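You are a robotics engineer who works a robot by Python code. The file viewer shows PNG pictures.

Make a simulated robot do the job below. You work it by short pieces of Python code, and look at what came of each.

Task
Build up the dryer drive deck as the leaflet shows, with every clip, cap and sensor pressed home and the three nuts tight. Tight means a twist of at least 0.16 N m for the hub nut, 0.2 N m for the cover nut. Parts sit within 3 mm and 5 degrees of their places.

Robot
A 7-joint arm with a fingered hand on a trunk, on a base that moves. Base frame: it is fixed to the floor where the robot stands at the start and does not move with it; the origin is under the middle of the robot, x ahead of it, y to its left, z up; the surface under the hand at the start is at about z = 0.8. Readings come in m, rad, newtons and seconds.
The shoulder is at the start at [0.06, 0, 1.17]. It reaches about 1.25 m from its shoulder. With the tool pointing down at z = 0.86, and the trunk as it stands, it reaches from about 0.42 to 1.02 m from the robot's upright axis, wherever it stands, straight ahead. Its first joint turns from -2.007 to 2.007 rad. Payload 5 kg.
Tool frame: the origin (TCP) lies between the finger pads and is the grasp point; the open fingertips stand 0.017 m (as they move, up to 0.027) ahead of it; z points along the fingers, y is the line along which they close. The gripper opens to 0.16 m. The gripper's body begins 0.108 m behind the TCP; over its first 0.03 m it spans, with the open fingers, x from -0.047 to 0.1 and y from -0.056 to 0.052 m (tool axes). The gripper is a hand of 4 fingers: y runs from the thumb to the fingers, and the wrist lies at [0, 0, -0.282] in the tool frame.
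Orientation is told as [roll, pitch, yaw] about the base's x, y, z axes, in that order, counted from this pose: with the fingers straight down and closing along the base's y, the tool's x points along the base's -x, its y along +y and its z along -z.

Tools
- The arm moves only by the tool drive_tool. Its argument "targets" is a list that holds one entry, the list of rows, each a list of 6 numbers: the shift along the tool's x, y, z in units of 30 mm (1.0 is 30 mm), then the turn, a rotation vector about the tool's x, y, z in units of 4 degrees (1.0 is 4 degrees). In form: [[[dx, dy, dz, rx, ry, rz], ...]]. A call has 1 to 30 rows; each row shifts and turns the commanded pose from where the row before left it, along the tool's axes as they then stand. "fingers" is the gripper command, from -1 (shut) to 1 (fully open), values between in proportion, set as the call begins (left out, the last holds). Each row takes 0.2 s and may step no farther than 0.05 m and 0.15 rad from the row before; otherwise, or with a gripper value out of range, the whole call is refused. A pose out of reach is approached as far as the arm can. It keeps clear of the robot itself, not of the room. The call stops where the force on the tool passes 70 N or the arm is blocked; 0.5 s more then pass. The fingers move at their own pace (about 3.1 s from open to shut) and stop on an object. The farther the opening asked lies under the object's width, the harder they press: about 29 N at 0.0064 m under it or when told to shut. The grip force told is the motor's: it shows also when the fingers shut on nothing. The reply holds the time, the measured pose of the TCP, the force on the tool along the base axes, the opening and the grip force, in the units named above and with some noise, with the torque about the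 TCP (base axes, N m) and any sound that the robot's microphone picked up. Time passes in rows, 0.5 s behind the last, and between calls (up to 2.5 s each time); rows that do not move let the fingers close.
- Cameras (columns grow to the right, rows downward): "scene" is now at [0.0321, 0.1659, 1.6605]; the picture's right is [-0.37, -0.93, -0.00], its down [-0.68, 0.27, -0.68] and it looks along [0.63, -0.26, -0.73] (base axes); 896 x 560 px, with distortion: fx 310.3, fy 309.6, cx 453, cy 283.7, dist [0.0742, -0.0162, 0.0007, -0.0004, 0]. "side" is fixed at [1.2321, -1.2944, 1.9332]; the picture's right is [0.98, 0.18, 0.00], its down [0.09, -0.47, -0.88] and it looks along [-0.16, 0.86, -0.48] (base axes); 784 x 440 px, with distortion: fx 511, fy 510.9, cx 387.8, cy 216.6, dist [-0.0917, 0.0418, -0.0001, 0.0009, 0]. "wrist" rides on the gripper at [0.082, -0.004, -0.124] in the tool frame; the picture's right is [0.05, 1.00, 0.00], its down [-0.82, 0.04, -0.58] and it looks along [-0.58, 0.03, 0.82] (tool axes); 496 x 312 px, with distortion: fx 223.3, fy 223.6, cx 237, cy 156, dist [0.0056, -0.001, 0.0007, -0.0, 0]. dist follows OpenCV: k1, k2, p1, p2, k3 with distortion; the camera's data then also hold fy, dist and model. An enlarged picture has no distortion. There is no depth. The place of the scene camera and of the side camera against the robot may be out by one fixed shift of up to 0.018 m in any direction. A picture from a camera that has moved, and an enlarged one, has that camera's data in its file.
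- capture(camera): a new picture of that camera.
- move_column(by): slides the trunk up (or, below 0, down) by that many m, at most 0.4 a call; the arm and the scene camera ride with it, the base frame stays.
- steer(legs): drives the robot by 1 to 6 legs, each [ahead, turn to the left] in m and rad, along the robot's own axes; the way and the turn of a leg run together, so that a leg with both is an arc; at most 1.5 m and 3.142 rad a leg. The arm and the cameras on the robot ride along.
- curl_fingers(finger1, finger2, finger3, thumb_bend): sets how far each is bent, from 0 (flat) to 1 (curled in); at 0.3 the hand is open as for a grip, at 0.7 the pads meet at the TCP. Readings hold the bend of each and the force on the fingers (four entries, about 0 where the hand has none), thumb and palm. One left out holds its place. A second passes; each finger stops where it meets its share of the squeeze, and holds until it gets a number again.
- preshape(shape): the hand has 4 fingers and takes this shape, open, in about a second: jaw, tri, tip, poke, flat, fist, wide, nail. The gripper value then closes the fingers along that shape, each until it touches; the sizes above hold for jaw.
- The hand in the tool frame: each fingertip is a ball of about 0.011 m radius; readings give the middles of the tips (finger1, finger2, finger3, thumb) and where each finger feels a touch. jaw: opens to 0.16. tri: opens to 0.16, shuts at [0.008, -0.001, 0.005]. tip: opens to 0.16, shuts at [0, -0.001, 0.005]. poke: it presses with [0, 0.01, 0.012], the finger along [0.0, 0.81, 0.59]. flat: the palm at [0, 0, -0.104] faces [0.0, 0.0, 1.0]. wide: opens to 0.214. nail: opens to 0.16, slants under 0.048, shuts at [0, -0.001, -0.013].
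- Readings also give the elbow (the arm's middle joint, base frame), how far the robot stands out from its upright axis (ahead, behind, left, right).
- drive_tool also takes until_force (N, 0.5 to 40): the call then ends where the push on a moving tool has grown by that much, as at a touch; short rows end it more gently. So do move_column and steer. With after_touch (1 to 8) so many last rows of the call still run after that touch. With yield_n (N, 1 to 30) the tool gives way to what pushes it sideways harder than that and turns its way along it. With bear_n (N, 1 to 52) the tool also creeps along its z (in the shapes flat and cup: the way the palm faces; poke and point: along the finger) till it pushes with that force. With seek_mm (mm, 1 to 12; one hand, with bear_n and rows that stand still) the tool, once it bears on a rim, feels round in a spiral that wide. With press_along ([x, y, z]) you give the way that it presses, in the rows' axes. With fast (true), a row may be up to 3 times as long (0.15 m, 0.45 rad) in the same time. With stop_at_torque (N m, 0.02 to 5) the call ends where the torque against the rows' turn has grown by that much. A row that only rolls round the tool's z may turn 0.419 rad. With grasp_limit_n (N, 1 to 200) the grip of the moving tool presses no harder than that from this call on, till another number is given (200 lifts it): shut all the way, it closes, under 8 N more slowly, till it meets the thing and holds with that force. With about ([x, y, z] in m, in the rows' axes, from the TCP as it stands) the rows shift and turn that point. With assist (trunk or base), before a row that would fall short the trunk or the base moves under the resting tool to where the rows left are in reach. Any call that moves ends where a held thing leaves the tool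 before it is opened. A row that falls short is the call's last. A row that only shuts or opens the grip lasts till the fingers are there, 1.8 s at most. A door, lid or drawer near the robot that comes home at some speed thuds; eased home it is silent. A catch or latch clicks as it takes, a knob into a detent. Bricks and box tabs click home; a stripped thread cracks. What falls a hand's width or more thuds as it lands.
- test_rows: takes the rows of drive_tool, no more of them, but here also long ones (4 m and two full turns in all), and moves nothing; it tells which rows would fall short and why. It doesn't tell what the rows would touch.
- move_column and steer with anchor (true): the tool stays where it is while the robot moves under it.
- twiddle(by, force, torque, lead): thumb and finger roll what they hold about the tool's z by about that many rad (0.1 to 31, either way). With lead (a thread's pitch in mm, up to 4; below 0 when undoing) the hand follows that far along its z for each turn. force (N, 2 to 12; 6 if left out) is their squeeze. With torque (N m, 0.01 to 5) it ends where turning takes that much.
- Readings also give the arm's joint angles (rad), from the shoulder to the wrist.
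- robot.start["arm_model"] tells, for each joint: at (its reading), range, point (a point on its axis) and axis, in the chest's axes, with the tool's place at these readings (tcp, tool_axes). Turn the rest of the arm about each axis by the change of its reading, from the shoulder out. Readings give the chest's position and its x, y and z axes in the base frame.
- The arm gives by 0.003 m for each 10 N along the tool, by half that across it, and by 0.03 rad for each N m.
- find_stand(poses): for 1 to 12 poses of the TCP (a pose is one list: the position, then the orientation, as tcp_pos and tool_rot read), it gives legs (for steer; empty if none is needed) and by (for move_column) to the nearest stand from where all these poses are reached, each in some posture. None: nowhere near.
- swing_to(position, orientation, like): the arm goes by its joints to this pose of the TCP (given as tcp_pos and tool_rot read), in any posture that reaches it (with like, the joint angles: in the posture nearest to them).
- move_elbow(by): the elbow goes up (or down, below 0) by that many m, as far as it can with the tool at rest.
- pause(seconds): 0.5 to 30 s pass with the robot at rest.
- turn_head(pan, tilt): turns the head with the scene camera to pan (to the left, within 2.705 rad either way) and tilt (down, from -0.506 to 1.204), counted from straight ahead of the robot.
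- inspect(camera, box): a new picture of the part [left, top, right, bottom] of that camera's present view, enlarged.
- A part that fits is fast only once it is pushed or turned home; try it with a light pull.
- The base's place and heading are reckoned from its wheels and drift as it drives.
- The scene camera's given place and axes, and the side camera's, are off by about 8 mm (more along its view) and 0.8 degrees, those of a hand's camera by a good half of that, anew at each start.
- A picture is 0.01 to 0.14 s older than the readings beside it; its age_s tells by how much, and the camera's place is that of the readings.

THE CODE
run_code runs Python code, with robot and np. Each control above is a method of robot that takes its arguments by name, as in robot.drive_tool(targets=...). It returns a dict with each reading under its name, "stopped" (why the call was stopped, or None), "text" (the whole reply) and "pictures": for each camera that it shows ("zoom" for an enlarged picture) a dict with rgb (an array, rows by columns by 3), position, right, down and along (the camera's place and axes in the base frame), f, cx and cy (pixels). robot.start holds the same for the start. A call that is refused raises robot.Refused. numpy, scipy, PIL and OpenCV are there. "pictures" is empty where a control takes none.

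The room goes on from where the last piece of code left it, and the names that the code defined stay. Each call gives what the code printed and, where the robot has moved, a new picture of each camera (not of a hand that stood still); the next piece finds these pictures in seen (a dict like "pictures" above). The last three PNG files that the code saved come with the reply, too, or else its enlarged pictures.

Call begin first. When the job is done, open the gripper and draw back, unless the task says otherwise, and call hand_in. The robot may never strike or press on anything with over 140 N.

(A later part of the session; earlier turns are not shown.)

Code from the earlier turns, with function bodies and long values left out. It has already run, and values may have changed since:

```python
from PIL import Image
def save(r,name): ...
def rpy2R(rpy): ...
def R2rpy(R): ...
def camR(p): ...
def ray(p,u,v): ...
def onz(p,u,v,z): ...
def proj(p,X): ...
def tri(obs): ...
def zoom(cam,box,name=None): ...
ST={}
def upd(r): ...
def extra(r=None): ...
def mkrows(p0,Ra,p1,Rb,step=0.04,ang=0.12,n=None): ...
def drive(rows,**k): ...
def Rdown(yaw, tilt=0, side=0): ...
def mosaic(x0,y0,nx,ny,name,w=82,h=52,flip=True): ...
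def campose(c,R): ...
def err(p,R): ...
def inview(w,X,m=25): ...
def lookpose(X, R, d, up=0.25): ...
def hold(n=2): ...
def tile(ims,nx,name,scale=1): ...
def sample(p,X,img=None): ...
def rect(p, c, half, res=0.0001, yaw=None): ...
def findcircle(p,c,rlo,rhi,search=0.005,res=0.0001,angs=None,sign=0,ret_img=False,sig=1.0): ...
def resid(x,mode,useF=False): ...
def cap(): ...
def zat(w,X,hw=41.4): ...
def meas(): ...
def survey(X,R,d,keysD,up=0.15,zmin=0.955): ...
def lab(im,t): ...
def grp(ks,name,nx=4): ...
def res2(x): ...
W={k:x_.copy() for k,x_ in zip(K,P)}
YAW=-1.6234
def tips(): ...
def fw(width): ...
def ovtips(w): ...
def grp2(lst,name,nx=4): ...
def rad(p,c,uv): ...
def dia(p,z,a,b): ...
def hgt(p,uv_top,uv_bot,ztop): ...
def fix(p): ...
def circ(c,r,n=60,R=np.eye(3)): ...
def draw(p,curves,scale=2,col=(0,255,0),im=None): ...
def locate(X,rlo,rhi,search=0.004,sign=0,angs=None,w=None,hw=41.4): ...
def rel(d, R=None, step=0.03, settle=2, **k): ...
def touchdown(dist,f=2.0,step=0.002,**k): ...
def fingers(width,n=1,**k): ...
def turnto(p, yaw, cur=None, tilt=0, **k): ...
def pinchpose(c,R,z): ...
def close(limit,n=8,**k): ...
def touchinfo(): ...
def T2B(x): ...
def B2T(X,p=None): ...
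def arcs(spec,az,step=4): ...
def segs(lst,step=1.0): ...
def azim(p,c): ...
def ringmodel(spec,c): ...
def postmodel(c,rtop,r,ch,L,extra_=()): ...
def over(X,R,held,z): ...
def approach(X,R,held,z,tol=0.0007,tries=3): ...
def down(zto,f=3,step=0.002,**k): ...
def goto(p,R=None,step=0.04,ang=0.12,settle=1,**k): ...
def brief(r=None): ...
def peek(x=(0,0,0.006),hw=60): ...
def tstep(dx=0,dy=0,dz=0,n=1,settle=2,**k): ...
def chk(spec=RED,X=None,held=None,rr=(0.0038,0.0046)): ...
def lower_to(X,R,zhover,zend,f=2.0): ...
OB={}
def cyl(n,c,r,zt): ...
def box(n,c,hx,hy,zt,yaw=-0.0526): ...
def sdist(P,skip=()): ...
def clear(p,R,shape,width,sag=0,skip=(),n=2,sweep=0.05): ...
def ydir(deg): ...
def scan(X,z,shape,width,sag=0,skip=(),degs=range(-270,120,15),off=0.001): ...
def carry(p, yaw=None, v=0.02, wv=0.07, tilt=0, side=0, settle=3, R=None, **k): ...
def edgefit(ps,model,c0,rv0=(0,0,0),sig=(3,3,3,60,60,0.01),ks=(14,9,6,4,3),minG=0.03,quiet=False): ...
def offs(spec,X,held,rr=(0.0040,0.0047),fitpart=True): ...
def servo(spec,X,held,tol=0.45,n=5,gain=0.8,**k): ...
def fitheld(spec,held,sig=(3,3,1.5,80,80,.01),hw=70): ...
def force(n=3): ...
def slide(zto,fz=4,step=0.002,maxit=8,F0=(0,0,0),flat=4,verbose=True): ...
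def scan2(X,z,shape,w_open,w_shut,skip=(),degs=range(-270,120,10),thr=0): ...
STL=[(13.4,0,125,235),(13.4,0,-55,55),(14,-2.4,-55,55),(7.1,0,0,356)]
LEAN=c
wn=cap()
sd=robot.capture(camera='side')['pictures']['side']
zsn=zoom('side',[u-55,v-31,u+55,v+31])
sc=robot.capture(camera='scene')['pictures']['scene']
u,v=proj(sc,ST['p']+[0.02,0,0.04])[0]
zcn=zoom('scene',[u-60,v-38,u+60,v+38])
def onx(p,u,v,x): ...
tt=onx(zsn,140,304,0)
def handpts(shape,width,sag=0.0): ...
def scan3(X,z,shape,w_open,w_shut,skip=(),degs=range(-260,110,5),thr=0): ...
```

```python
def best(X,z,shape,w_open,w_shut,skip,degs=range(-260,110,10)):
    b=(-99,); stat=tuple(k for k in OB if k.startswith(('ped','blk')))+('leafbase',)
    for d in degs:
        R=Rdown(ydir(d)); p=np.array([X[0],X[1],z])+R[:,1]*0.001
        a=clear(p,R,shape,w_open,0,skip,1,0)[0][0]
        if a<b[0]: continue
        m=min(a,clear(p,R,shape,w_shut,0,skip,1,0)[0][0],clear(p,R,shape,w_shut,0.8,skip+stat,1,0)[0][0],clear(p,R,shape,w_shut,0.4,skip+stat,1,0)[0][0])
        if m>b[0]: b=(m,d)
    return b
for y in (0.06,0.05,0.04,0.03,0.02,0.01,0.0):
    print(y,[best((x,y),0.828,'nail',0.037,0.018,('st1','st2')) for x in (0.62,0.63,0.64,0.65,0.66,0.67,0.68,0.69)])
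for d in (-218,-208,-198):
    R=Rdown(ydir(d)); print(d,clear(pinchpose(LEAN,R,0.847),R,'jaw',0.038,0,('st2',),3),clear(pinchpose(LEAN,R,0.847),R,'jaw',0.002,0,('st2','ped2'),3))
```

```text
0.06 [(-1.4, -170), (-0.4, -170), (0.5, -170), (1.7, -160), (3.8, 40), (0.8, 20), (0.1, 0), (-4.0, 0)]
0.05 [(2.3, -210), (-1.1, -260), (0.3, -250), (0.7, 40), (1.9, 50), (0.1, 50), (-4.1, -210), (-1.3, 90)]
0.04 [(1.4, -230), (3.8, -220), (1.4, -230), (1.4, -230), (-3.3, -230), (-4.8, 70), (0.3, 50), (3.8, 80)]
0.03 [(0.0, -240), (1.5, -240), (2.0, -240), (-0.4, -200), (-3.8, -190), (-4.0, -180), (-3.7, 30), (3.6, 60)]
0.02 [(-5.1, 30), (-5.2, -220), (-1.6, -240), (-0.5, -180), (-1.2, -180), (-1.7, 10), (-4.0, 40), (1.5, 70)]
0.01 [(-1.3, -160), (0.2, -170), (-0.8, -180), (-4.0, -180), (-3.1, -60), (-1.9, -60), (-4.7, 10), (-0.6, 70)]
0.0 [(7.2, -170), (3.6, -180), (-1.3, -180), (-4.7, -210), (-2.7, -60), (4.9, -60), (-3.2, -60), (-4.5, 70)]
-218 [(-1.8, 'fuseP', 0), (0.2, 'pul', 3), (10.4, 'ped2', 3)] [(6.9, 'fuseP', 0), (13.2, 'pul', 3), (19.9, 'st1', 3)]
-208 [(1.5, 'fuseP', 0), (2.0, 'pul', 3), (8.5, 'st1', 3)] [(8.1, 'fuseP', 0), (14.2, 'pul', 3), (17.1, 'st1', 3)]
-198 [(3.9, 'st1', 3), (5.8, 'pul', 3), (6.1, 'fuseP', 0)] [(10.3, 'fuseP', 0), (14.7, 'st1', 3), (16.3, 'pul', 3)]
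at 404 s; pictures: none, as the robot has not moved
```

```python
print('st1 without pulley'); _=scan3(W['st1'],0.836,'nail',0.037,0.018,skip=('st1','ped1','pul'),thr=1)
for y in (0.03,0.02,0.01,0.0,-0.01):
    print(y,[best((x,y),0.828,'nail',0.037,0.018,('st1','st2','pul')) for x in (0.65,0.66,0.67,0.68,0.69,0.70,0.71)])
print('pulley jaw'); _=scan3(W['pul'],0.8465,'jaw',0.060,0.04,skip=('pul',),thr=0)
print('pulley tip'); _=scan3(W['pul'],0.8465,'tip',0.060,0.04,skip=('pul',),thr=0)
print('clipA'); _=scan3(W['clipA'],0.828,'nail',0.036,0.018,skip=('st1','st2','clipA','pul'),thr=-3)
```

```text
st1 without pulley
[(-260, 1.7, 'pedc0', 0), (-95, 1.4, 'pedc0', 1), (-35, 1.8, 'clipA', 2), (45, 1.2, 'pedc2', 2, 'sag:pedc2'), (50, 9.6, 'pedc2', 2), (55, 11.2, 'pedc1', 0), (60, 13.1, 'pedc1', 0), (65, 11.4, 'pedc0', 0), (70, 8.6, 'pedc0', 0), (75, 6.1, 'pedc0', 0), (80, 4.1, 'pedc0', 0), (85, 2.7, 'pedc0', 0), (90, 1.8, 'pedc0', 0), (95, 1.5, 'pedc0', 0), (100, 1.7, 'pedc0', 0)]
0.03 [(4.7, -50), (1.4, -60), (2.7, -30), (-3.7, 30), (3.6, 60), (1.6, 80), (1.8, -80)]
0.02 [(1.1, -50), (2.7, -190), (3.9, -20), (0.9, -20), (1.5, 70), (-0.6, 80), (-0.5, -80)]
0.01 [(5.6, 10), (3.8, 10), (3.3, 10), (1.5, 10), (0.4, -190), (1.9, -190), (1.6, -190)]
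0.0 [(2.5, -50), (4.5, -10), (7.7, -10), (6.3, -10), (2.8, -10), (0.9, 80), (2.8, -80)]
-0.01 [(3.7, -50), (6.5, -10), (6.4, -30), (2.9, -40), (9.7, -40), (5.2, -40), (0.2, -80)]
pulley jaw
[(-160, 1.0, 'blkB', 3), (-155, 3.9, 'blkB', 3), (-150, 6.5, 'blkB', 3), (-145, 9.1, 'blkB', 3), (-140, 8.8, 'wheel', 0), (-135, 6.6, 'wheel', 0), (-130, 5.2, 'wheel', 0), (-125, 4.6, 'st1', 3), (-120, 1.0, 'st1', 3)]
pulley tip
[(-60, 1.9, 'st1', 1, 'sag:pedR1'), (-55, 2.6, 'st2', 1), (-50, 0.5, 'st2', 1), (20, 0.3, 'clipA', 2), (25, 4.7, 'clipA', 2), (30, 8.1, 'blkB', 0), (35, 8.5, 'ped0', 2, 'sag:ped0'), (40, 8.5, 'ped0', 2, 'sag:ped0'), (45, 9.3, 'pedc1', 3, 'sag:pedc1'), (50, 8.5, 'pedc1', 3, 'sag:pedc1'), (55, 6.5, 'st1', 0, 'sag:pedc1'), (60, 2.8, 'st1', 0)]
clipA
[(-255, -0.6, 'blkA', 1, 'sag:blkA'), (-250, -2.3, 'blkA', 1, 'sag:blkA'), (-85, 0.9, 'cap', 2), (-70, -1.0, 'blkA', 0, 'sag:pedR1'), (-65, -2.6, 'blkA', 0, 'sag:blkA'), (75, -2.6, 'ped0', 0), (80, -1.7, 'ped0', 0), (85, 0.2, 'pedc1', 3, 'sag:pedc1'), (105, -0.6, 'blkA', 1, 'sag:blkA')]
at 404 s; pictures: none, as the robot has not moved
```

```python
yp=ydir(-145); R=Rdown(yp)
upd(robot.preshape(shape='jaw')); fingers(0.062,1,grasp_limit_n=15)
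r=turnto(pinchpose(W['pul'],R,0.93),yp); print(r['joint angles']); goto(pinchpose(W['pul'],R,0.885),R,settle=3); tips()
PUL=[(24.5,0,110,250),(25,-1.6,-60,60),(6.1,0,0,356)]
w=cap(); z=zat(w,W['pul'],55); c,Rp,ims=edgefit(z,ringmodel(PUL,W['pul']),W['pul'],sig=(3,3,.01,5,5,.01))
X=(c+W['pul'])/2
lower_to(X,R,0.856,0.843); rel([0,0,0.0004])
h0,n0,a=fitheld(PUL,B2T(W['pul']),hw=70,sig=(2,2,1,10,10,.01))
r=close(10,8); brief(); tips(); touchinfo()
h1,n1,b=fitheld(PUL,h0,hw=70); tile([ims[0],a,b],2,'a.png')
```

```text
[0.524, 0.534, 0.298, 2.007, -0.251, 0.637, 0.813]
jaw w 0.0614 bend [0.55, 0.55, 0.55, 0.55] tips [[0.0297, 0.041, 0.0062], [0.0, 0.0406, 0.006], [-0.03, 0.0412, 0.0052], [-0.0005, -0.0432, 0.0043]] ff [0.1, 0.0, 0.1, 0.0, 0.0, 0.1]
fit c [ 0.7266 -0.015   0.8486] d [-0.6  -0.62 -0.  ] rot deg [-0.01 -0.04 -0.  ] inl 0.74
t 418.2 p [ 0.7254 -0.0148  0.8465] rot [ 0.005 -0.005  2.176] F [1.  0.  1.2] T [ 0.01 -0.04  0.01] w 0.0617 g 0.0 stop stopped in row 9: the force on the tool changed by as much as was asked; the commanded pos
['touch: [[0.0346, 0.0413, 0.0194], -, -, -]']
err [-0.7  0.5]
fit c [ 0.7265 -0.0143  0.8485] d [-0.77  0.31  0.  ] rot deg [ 0.01 -0.11 -0.  ] inl 0.76
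held [ 0.67 -1.01 -0.65] normal [-0.0057  0.0067 -1.    ]
t 421.5 p [ 0.7253 -0.0141  0.8479] rot [ 0.005 -0.005  2.176] F [-0.1 -0.1 -0.3] T [ 0.02  0.01 -0.01] w 0.0311 g 8.7 stop 
jaw w 0.0311 bend [0.7, 0.59, 0.7, 0.58] tips [[0.0301, 0.0097, 0.0065], [-0.0001, 0.0325, 0.006], [-0.0291, 0.0115, 0.0061], [-0.0005, -0.0368, 0.0039]] ff [1.0, 0.0, 1.0, 0.0, 1.4, 0.0]
['touch: [[0.0233, 0.0076, 0.0014], -, [-0.023, 0.0082, 0.0005], [0.0007, -0.0247, 0.0018]]']
fit c [ 0.726  -0.0134  0.8491] d [-0.53  0.87  0.64] rot deg [-1.7   1.54  0.  ] inl 0.85
held [-0.36 -1.07 -1.29] normal [-0.0138 -0.034  -0.9993]
at 422 s; pictures: scene, wrist, side, a.png
```

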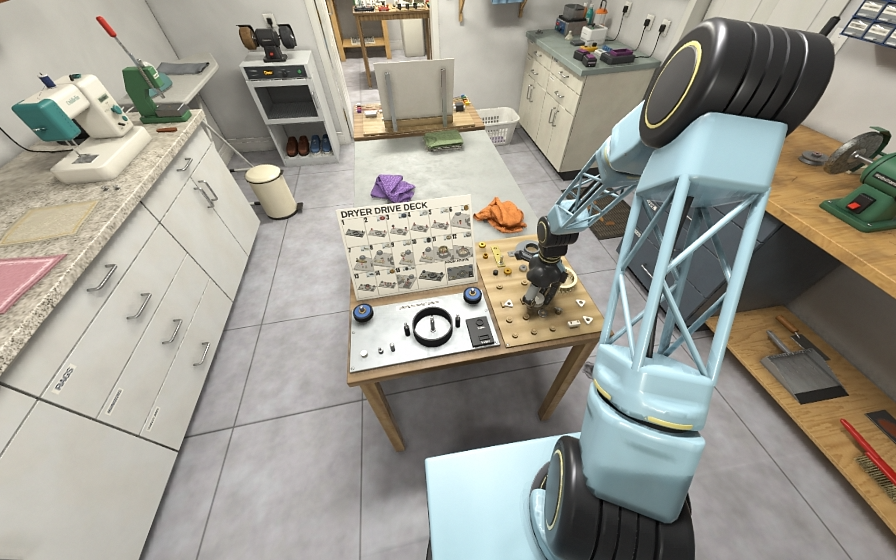

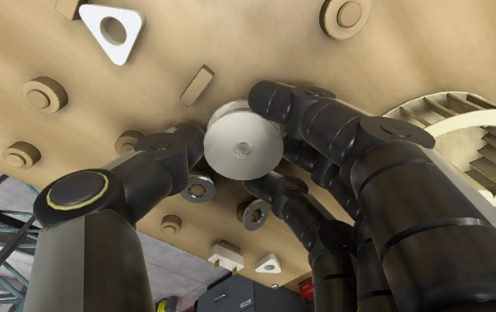

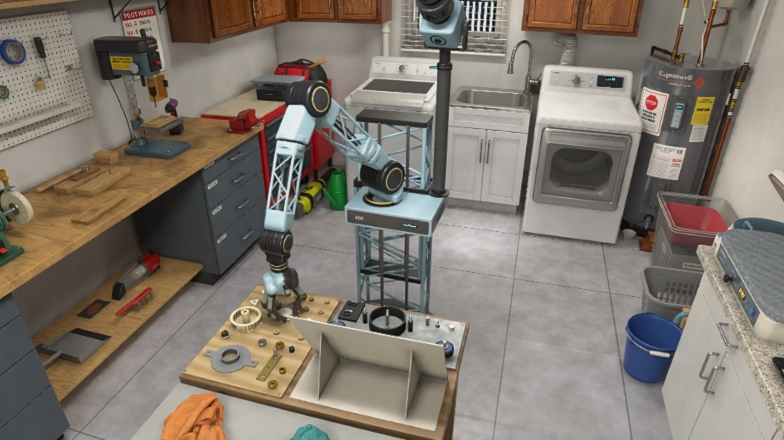

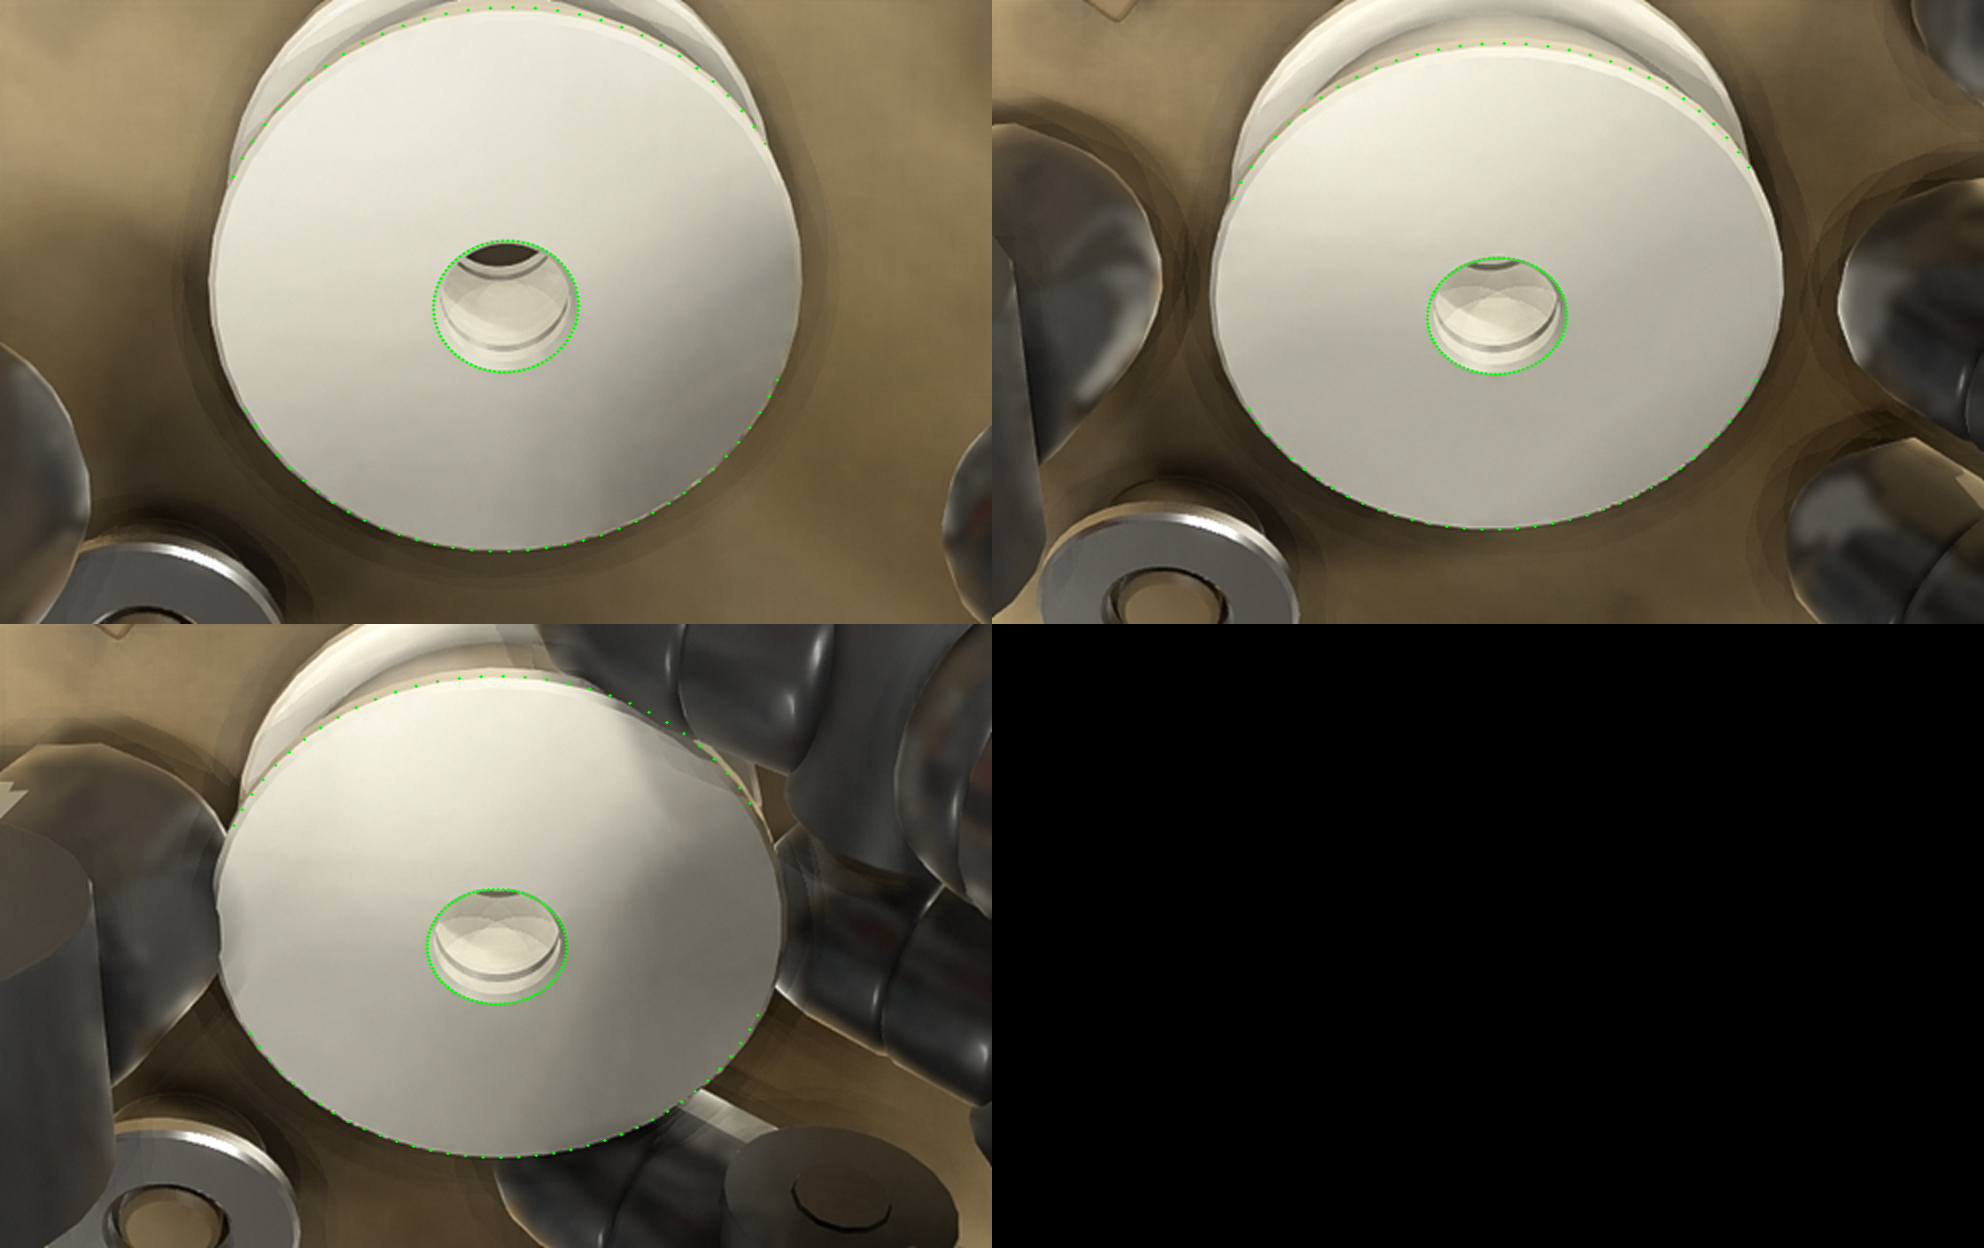

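```python
r=close(15,6); brief(); tips(); touchinfo()
carry(ST['p']+[0,0,0.008],v=0.002); tips(); touchinfo(); h1,n1,a=fitheld(PUL,h1,hw=70)
upd(robot.pause(seconds=5)); tips(); h1,n1,b=fitheld(PUL,h1,hw=70); tile([a,b],2,'a.png')
```

```text
t 422.9 p [ 0.7253 -0.0141  0.8479] rot [ 0.005 -0.005  2.176] F [-0.6  0.2  0.6] T [ 0.    0.03 -0.01] w 0.0276 g 10.8 stop 
jaw w 0.0276 bend [0.71, 0.6, 0.71, 0.59] tips [[0.0293, 0.009, 0.0066], [0.0, 0.0303, 0.0057], [-0.0306, 0.0069, 0.0055], [0.0002, -0.0337, 0.0047]] ff [4.7, 2.8, 3.9, 0.1, 8.0, 0.0]
['touch: [[0.024, 0.0084, 0.0047], [-0.0005, 0.0239, 0.0012], [-0.0231, 0.008, 0.0028], [0.0004, -0.0246, -0.0018]]']
jaw w 0.0276 bend [0.71, 0.6, 0.71, 0.59] tips [[0.0293, 0.009, 0.0066], [0.0, 0.0303, 0.0057], [-0.0306, 0.0069, 0.0055], [0.0002, -0.0337, 0.0047]] ff [4.7, 2.9, 3.9, 0.0, 8.0, 0.1]
['touch: [[0.0228, 0.008, 0.0037], [-0.0007, 0.024, 0.0002], [-0.0228, 0.0086, 0.0026], [0.0016, -0.0241, -0.0005]]']
fit c [ 0.7244 -0.0138  0.8569] d [-1.77 -0.25  0.84] rot deg [2.24 0.04 0.  ] inl 0.72
held [-1.16  0.53 -2.12] normal [ 0.0276  0.0265 -0.9993]
jaw w 0.028 bend [0.71, 0.6, 0.71, 0.59] tips [[0.0301, 0.0093, 0.0057], [0.0, 0.0303, 0.0057], [-0.0302, 0.0079, 0.0054], [0.0002, -0.0337, 0.0047]] ff [4.8, 4.0, 3.9, 0.0, 8.0, 0.0]
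fit c [ 0.7248 -0.0145  0.8581] d [ 0.46 -0.66  1.27] rot deg [ 1.96 -0.89 -0.  ] inl 0.8
held [-0.36  0.53 -3.39] normal [ 0.0144  0.0372 -0.9992]
at 430 s; pictures: scene, wrist, side, a.png
```

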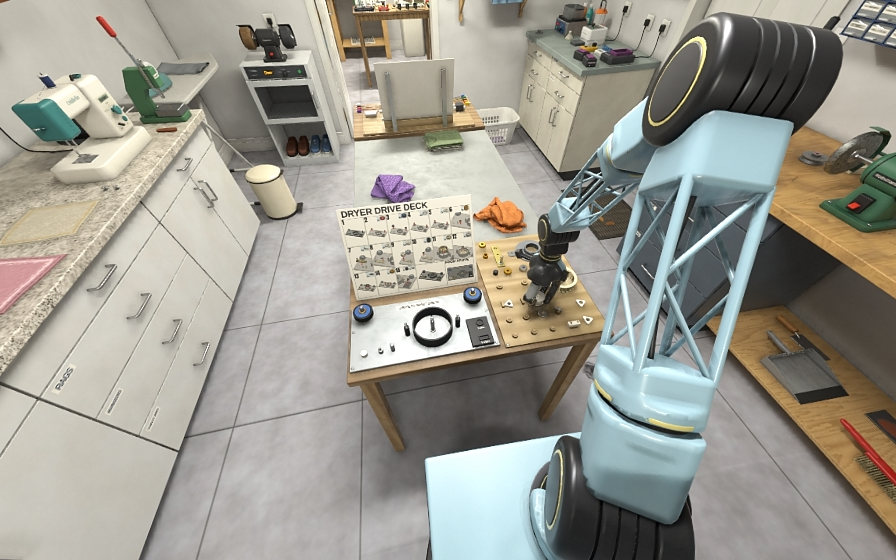

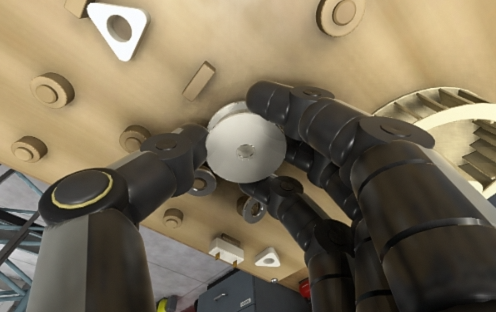

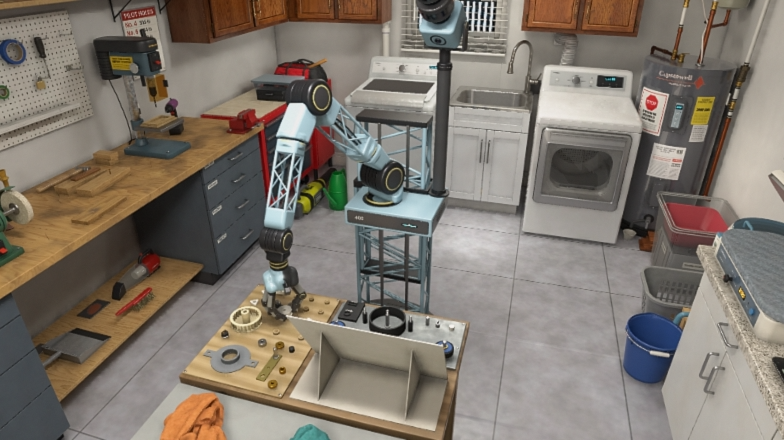

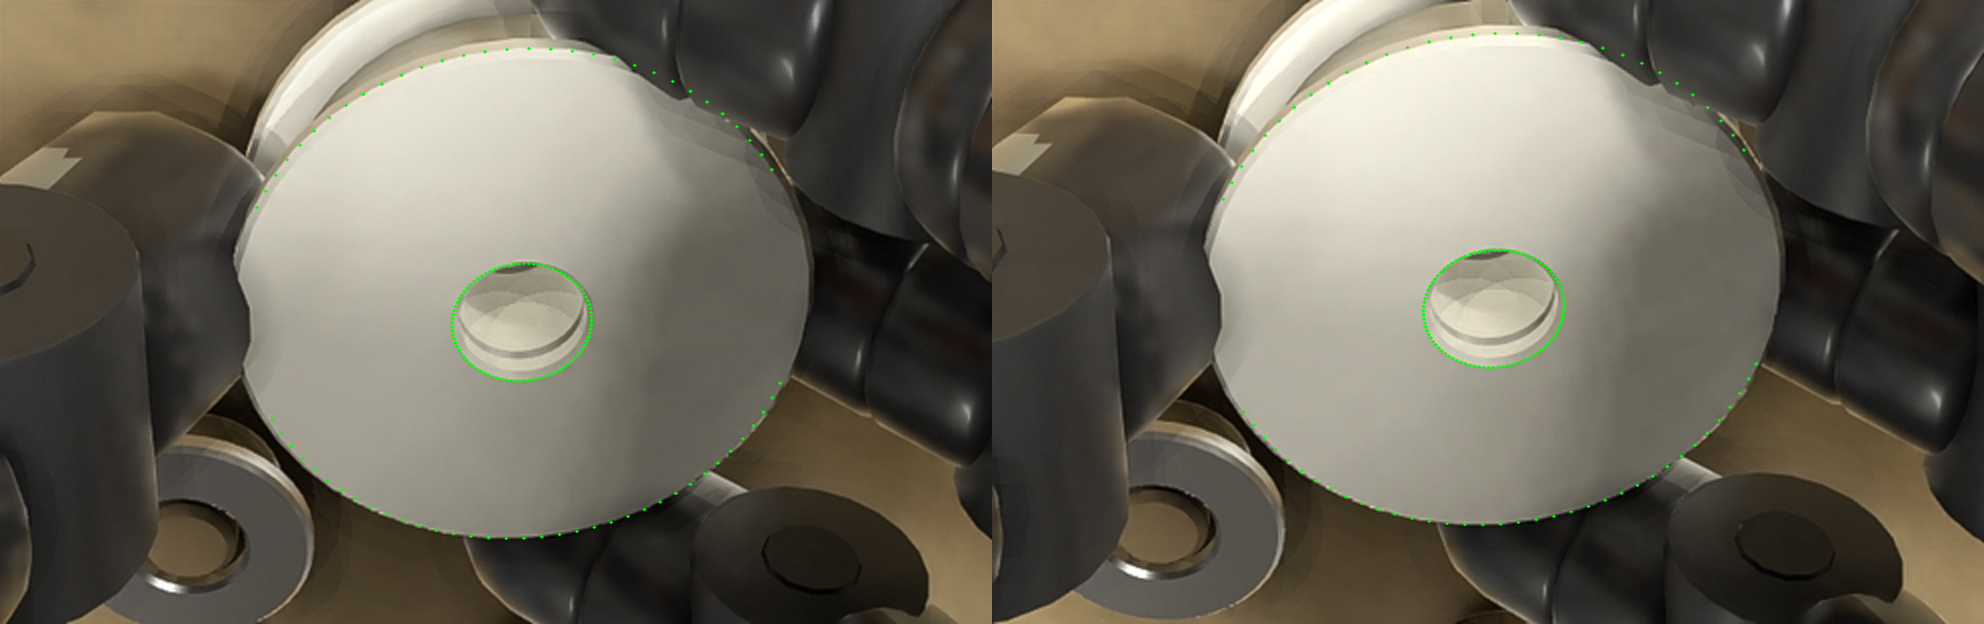

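```python
del OB['pul']
PARK=np.array([1.18,-0.065,0.852])
for d in (-145,-120,-90,60,90): print(d,clear(pinchpose(PARK,Rdown(ydir(d)),0.8495),Rdown(ydir(d)),'jaw',0.062))
carry(np.r_[ST['p'][:2],0.94]); yq=ydir(-120); R=Rdown(yq)
carry(pinchpose(PARK,R,0.94),yq,v=0.03); carry(pinchpose(PARK,R,0.86),v=0.012)
r=down(0.845,2.5,step=0.0015); tips(); touchinfo()
fingers(0.062,5); rel([0,0,0.04],step=0.008,until_force=3); brief()
w=cap(); z=zat(w,PARK,55); cc,r_,s_=findcircle(z,PARK,.0058,.0066,0.006); c,Rp,ims=edgefit(z,ringmodel(PUL,cc),cc,sig=(3,3,.01,5,5,.01)); W['pul']=c; cyl('pul',c,.025,.852); tile(ims,1,'a.png')
rel([0,0,0.06])
```

```text
-145 [(20.2, 'leafbase', 2), (20.8, 'ring', 0)]
-120 [(17.7, 'leafbase', 2), (31.6, 'leaf', 2)]
-90 [(5.8, 'studLb', 3), (6.0, 'studL', 3)]
60 [(7.2, 'studLb', 2), (11.2, 'studL', 2)]
90 [(-2.8, 'studL', 2), (-1.6, 'studLb', 2)]
t 443.0 p [ 1.179 -0.065  0.85 ] rot [-0.003  0.004  2.618] F [-0.3  0.1  0.9] T [ 0.07 -0.01 -0.02] w 0.0273 g 11.6 stop stopped in row 10: the force on the tool changed by as much as was asked; the commanded po
jaw w 0.0273 bend [0.71, 0.6, 0.71, 0.6] tips [[0.0301, 0.009, 0.0065], [0.0, 0.0303, 0.0057], [-0.0303, 0.007, 0.0059], [0.0003, -0.0318, 0.0043]] ff [5.7, 5.3, 4.5, 0.0, 11.3, 0.0]
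['touch: [[0.0237, 0.0075, 0.0059], [-0.0011, 0.0252, 0.0017], [-0.0232, 0.0077, 0.0047], [0.0004, -0.0255, 0.0018]]']
t 447.7 p [ 1.1794 -0.0663  0.8896] rot [-0.001  0.005  2.618] F [0.3 0.  0.3] T [ 0.   -0.04 -0.01] w 0.0634 g 0.1 stop 
fit c [ 1.1761 -0.072   0.852 ] d [-0.09 -0.74  0.  ] rot deg [ 0.03  0.06 -0.  ] inl 0.71
at 449 s; pictures: scene, wrist, side, a.png
```

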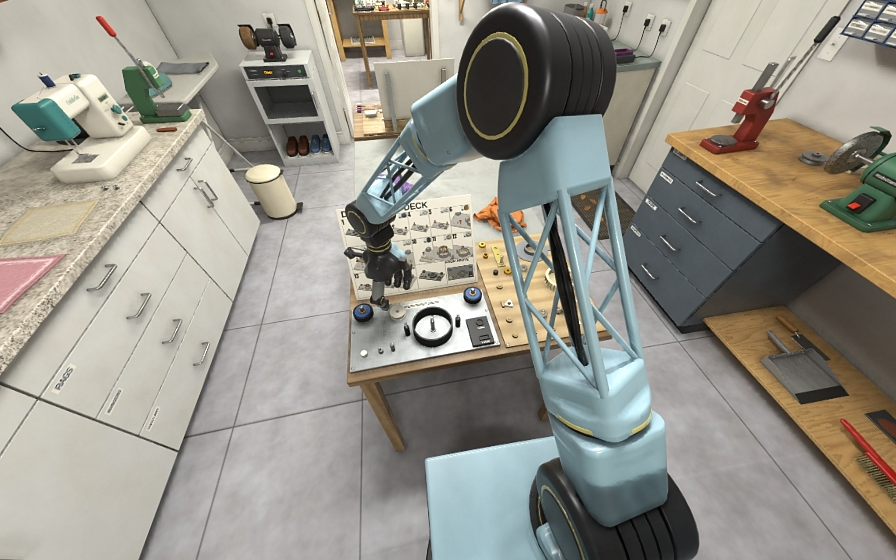

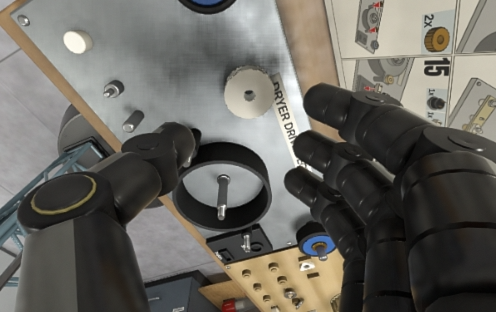

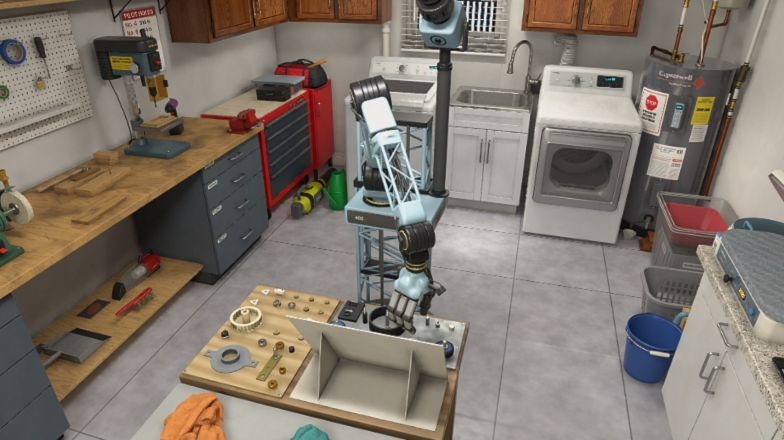

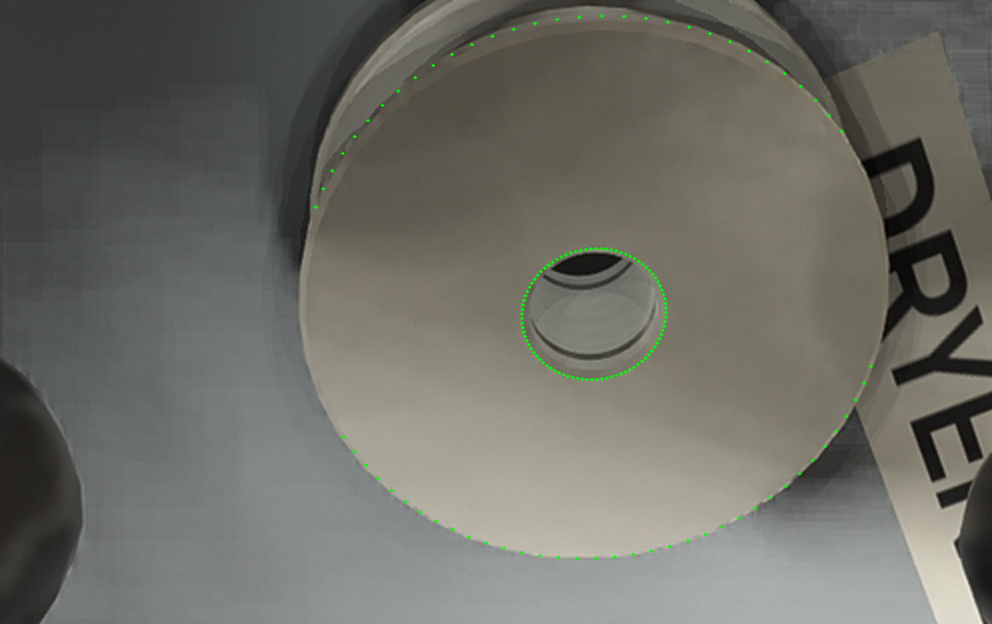

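```python
y4=ydir(60); R=Rdown(y4)
upd(robot.preshape(shape='nail')); fingers(0.039,1)
turnto(pinchpose(W['st1'],R,0.95),y4); goto(pinchpose(W['st1'],R,0.87),R,settle=3); tips()
w=cap(); z=zat(w,W['st1'],45); c,Rp,ims=edgefit(z,ringmodel(STL,W['st1']),W['st1'],sig=(3,3,.01,5,5,.01))
X=(c+W['st1'])/2
lower_to(X,R,0.846,0.836); hold(2); brief()
h0,n0,a=fitheld(STL,B2T(W['st1']),hw=55,sig=(2,2,1,10,10,.01)); tips(); tile([ims[0],a],2,'a.png')
```

```text
nail w 0.0392 bend [0.02, 0.65, 0.02, 0.5] tips [[0.0301, 0.1231, -0.0133], [-0.0002, 0.0299, -0.0118], [-0.0304, 0.1224, -0.0124], [-0.0002, -0.0324, -0.0141]] ff [0.1, 0.0, 0.1, 0.0, 0.0, 0.1]
fit c [0.7269 0.0417 0.8407] d [-0.92  0.68 -0.  ] rot deg [0.05 0.14 0.  ] inl 0.99
t 464.6 p [0.727  0.0418 0.8344] rot [-0.001 -0.001 -0.522] F [-1.3 -0.2  0. ] T [ 0.03  0.02 -0.02] w 0.0392 g 0.1 stop 
[]
err [-0.8 -0.4]
t 465.1 p [0.7272 0.0418 0.8342] rot [-0.001 -0.001 -0.522] F [-0.7  0.5  0.1] T [-0.01 -0.01  0.  ] w 0.0392 g 0.0 stop 
fit c [0.727  0.0412 0.8399] d [-0.96 -0.02 -0.74] rot deg [0.07 0.16 0.  ] inl 0.98
held [-0.09 -0.91 -5.76] normal [-0.004  -0.0007 -1.    ]
nail w 0.0392 bend [0.02, 0.65, 0.02, 0.5] tips [[0.0301, 0.1231, -0.0133], [-0.0002, 0.0299, -0.0118], [-0.0304, 0.1224, -0.0124], [-0.0002, -0.0324, -0.0141]] ff [0.0, 0.1, 0.1, 0.0, 0.1, 0.0]
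at 465 s; pictures: scene, wrist, side, a.png
```

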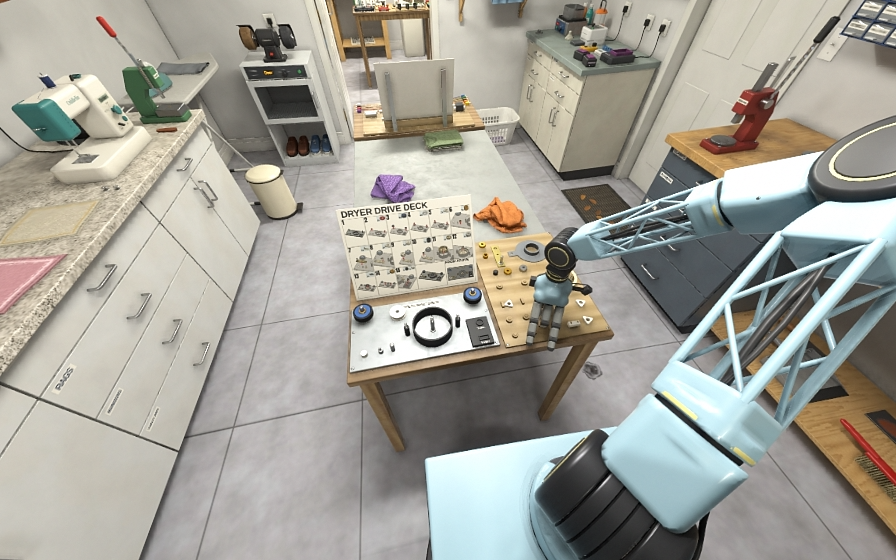

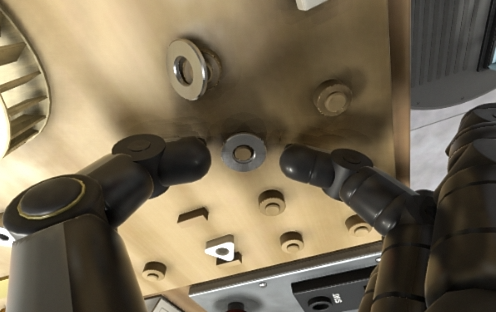

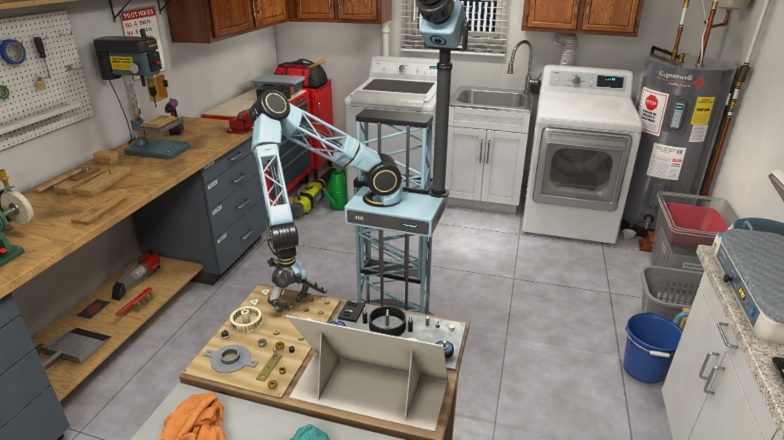

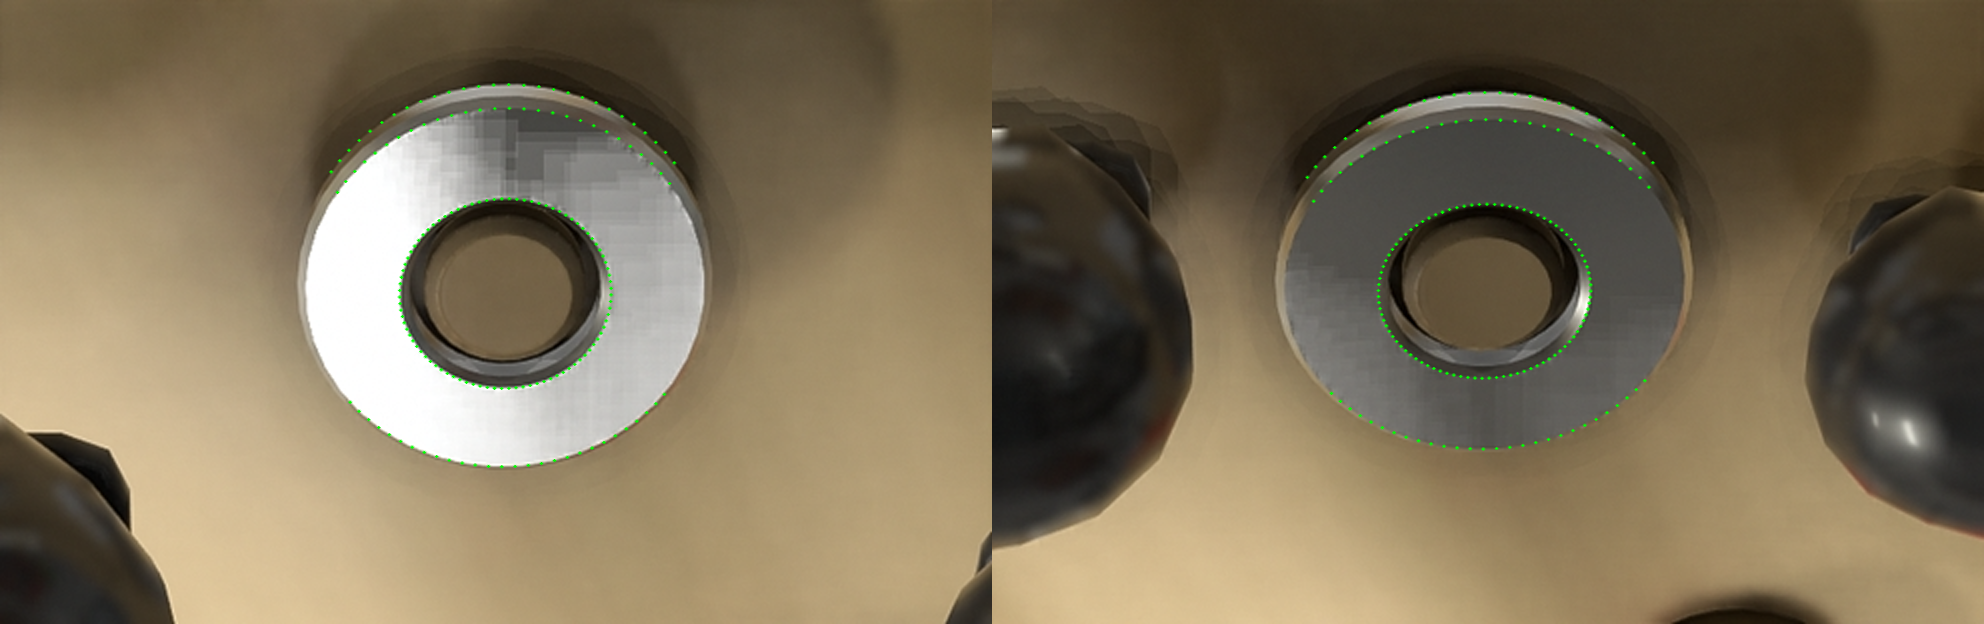

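```python
tstep(0,0,-0.9,settle=3); h0,n0,a=fitheld(STL,h0,hw=55,sig=(2,2,1,10,10,.01))
r=close(5,10); brief(); tips(); touchinfo()
carry(ST['p']+[0,0,0.012],v=0.002); tips(); touchinfo(); h1,n1,a=fitheld(STL,h0,hw=55,sig=(2,2,1,100,100,.01))
upd(robot.pause(seconds=5)); tips(); h1,n1,b=fitheld(STL,h1,hw=55,sig=(2,2,1,100,100,.01)); tile([a,b],2,'a.png')
```

```text
fit c [0.7269 0.041  0.8412] d [ 0.08  0.04 -0.83] rot deg [ 0.04  0.22 -0.  ] inl 0.98
held [-0.13 -0.84 -4.93] normal [-0.0046  0.0002 -1.    ]
t 469.2 p [0.7274 0.0418 0.8366] rot [ 0.005 -0.003 -0.522] F [0.6 1.1 1.4] T [ 0.1  -0.09  0.  ] w 0.0178 g 5.5 stop 
nail w 0.0178 bend [0.13, 0.71, 0.15, 0.55] tips [[0.03, 0.1109, -0.0027], [0.0, 0.0172, -0.0114], [-0.0307, 0.1067, -0.0007], [0.0004, -0.0242, -0.0135]] ff [0.0, 5.4, 1.4, 0.0, 8.1, 0.0]
['touch: [-, [-0.0021, 0.0114, -0.002], [-0.0303, 0.1073, 0.0089], [-0.0009, -0.0164, -0.0032]]']
nail w 0.0176 bend [0.13, 0.71, 0.17, 0.55] tips [[0.03, 0.1109, -0.0027], [0.0, 0.0172, -0.0114], [-0.0294, 0.1052, 0.0009], [0.0, -0.0238, -0.0129]] ff [0.0, 5.5, 0.0, 0.1, 9.3, 0.0]
['touch: [-, [-0.0021, 0.0118, -0.0023], -, [0.0006, -0.0157, -0.0031]]']
fit c [0.7258 0.0407 0.8516] d [-0.61 -1.11 -0.29] rot deg [-1.38 -0.29 -0.  ] inl 0.86
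held [-0.16 -2.11 -4.64] normal [ 0.0144  0.0191 -0.9997]
nail w 0.0173 bend [0.12, 0.71, 0.11, 0.55] tips [[0.029, 0.1116, -0.0042], [0.0, 0.0172, -0.0114], [-0.0295, 0.1118, -0.0044], [0.0, -0.0238, -0.0129]] ff [0.0, 3.9, 0.0, 0.0, 8.6, 0.0]
fit c [0.7257 0.0404 0.8515] d [-0.15 -0.3  -0.13] rot deg [-0.9  -0.59  0.  ] inl 0.83
held [-0.18 -2.44 -4.51] normal [ 0.0148  0.0092 -0.9998]
at 477 s; pictures: scene, wrist, side, a.png
```

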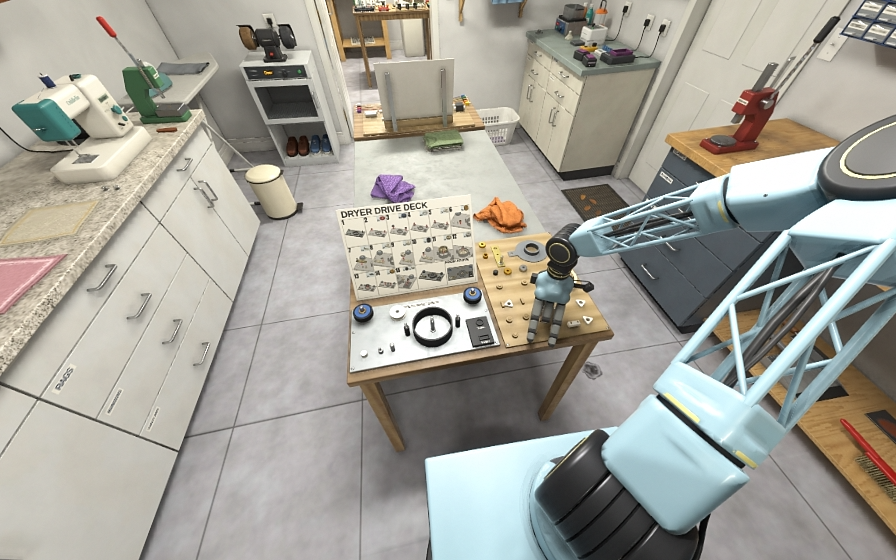

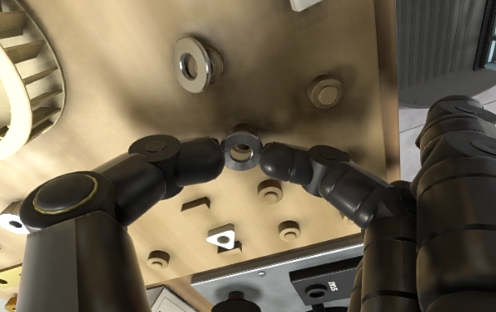

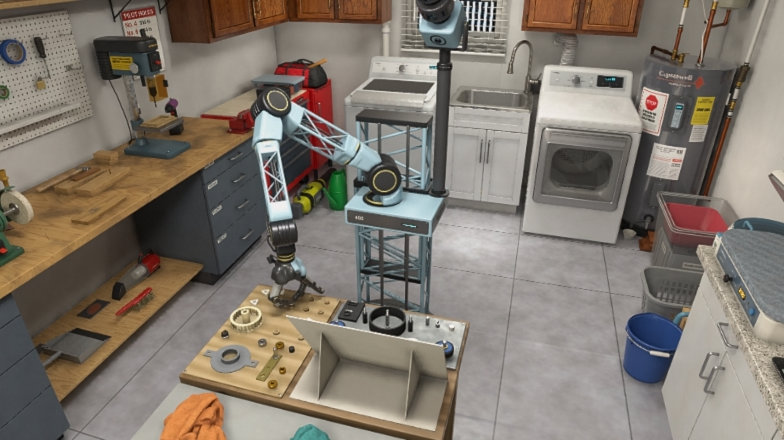

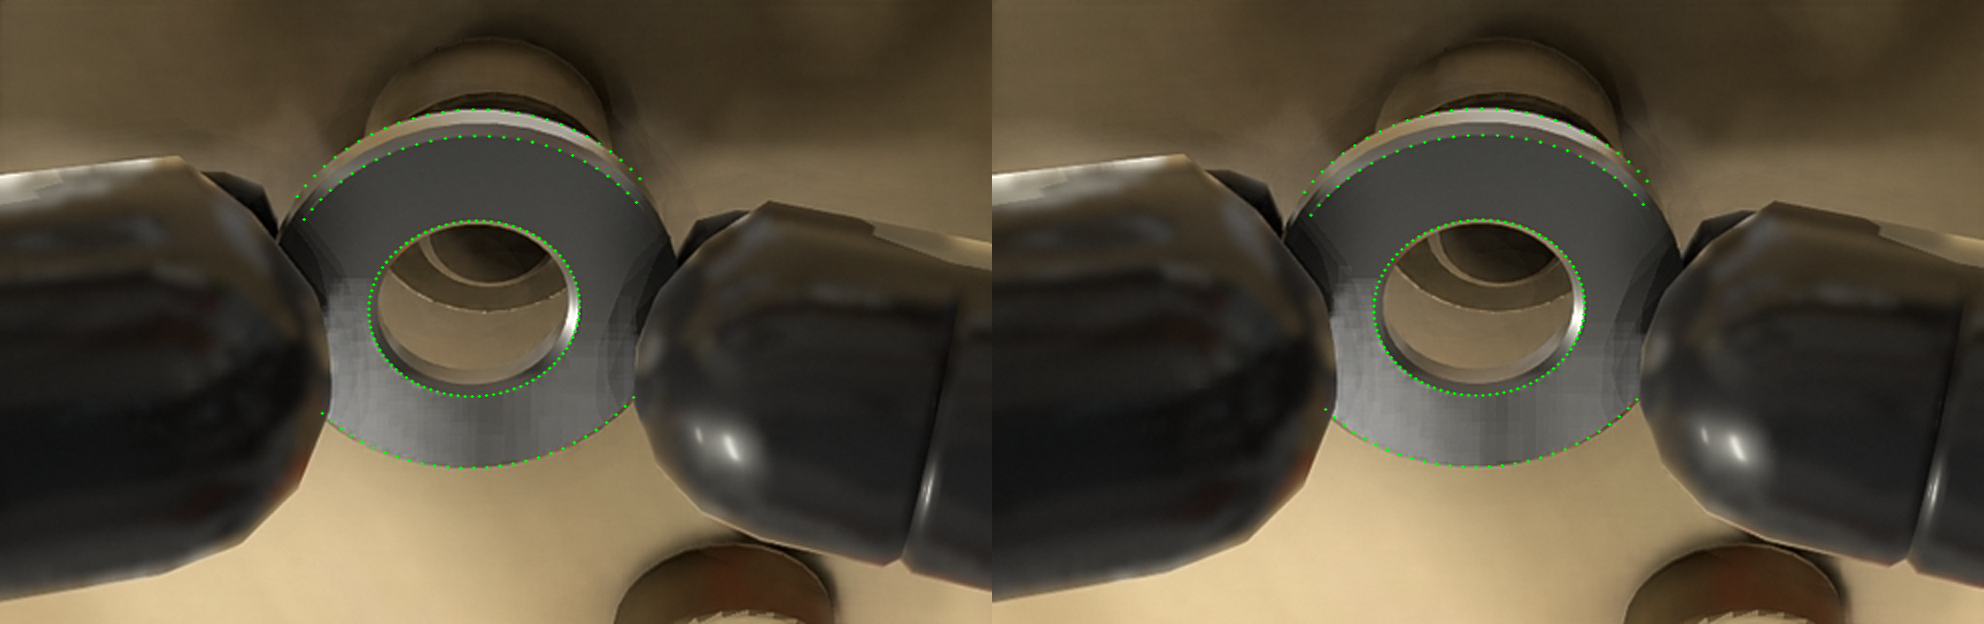

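```python
r=close(6.5,3); brief(); tips()
HELD=h1; del OB['st1']
carry(np.r_[ST['p'][:2],0.935],v=0.015); tips()
y5=ydir(20); R=Rdown(y5)
carry(over(W['axL'],R,HELD,0.935),y5,v=0.03); tips()
HELD,n1,a=fitheld(STL,HELD,hw=55,sig=(2,2,.5,100,100,.01))
approach(W['axL'],R,HELD,0.8945,tol=0.0012)
a=servo(STL,W['axL'],HELD)
r=down(0.884,2.5,step=0.0015); d,b=offs(STL,W['axL'],HELD); tile([a,b],2,'a.png')
```

```text
t 477.6 p [0.7265 0.0427 0.8469] rot [ 0.001 -0.002 -0.521] F [ 1.2 -0.4  0.2] T [-0.05 -0.03 -0.01] w 0.0173 g 2.6 stop 
nail w 0.0173 bend [0.12, 0.71, 0.11, 0.55] tips [[0.029, 0.1116, -0.0042], [0.0, 0.0172, -0.0114], [-0.0295, 0.1118, -0.0044], [0.0, -0.0238, -0.0129]] ff [0.0, 3.9, 0.1, 0.0, 8.6, 0.0]
nail w 0.0173 bend [0.12, 0.71, 0.11, 0.55] tips [[0.029, 0.1116, -0.0042], [0.0, 0.0172, -0.0114], [-0.0295, 0.1118, -0.0044], [0.0, -0.0238, -0.0129]] ff [0.0, 3.8, 0.0, 0.0, 8.5, 0.0]
nail w 0.0173 bend [0.14, 0.71, 0.14, 0.54] tips [[0.0299, 0.1093, -0.0049], [0.0, 0.0172, -0.0114], [-0.0296, 0.1095, -0.0037], [-0.0001, -0.025, -0.0131]] ff [0.1, 3.1, 0.1, 0.0, 8.4, 0.0]
fit c [ 1.2773 -0.0866  0.9358] d [-0.37 -0.31 -0.03] rot deg [-1.59  0.17 -0.  ] inl 0.97
held [-0.34 -2.9  -4.48] normal [ 0.0252  0.0154 -0.9996]
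approach err mm [-0.7  0.4  1.3]
  off [-2.14  0.94  8.13] part [-0.4 -2.9 -4.5] n [0.023 0.015] post [ 0.8 -1.2] 4.07
  off [0.12 0.18 6.9 ] part [-0.4 -2.9 -4.5] n [0.024 0.017] post [ 0.8 -1.5] 4.0
t 491.9 p [ 1.2823 -0.0865  0.8906] rot [-0.007  0.005 -1.226] F [-1.1  1.2  2. ] T [ 0.   -0.01  0.  ] w 0.0173 g 3.5 stop stopped in row 5: the force on the tool changed by as much as was asked; the commanded pos
  off [ 1.07 -0.14  2.55] part [-0.4 -2.9 -4.5] n [0.002 0.015] post [ 0.3 -0.9] 4.55
at 492 s; pictures: scene, wrist, side, a.png
```

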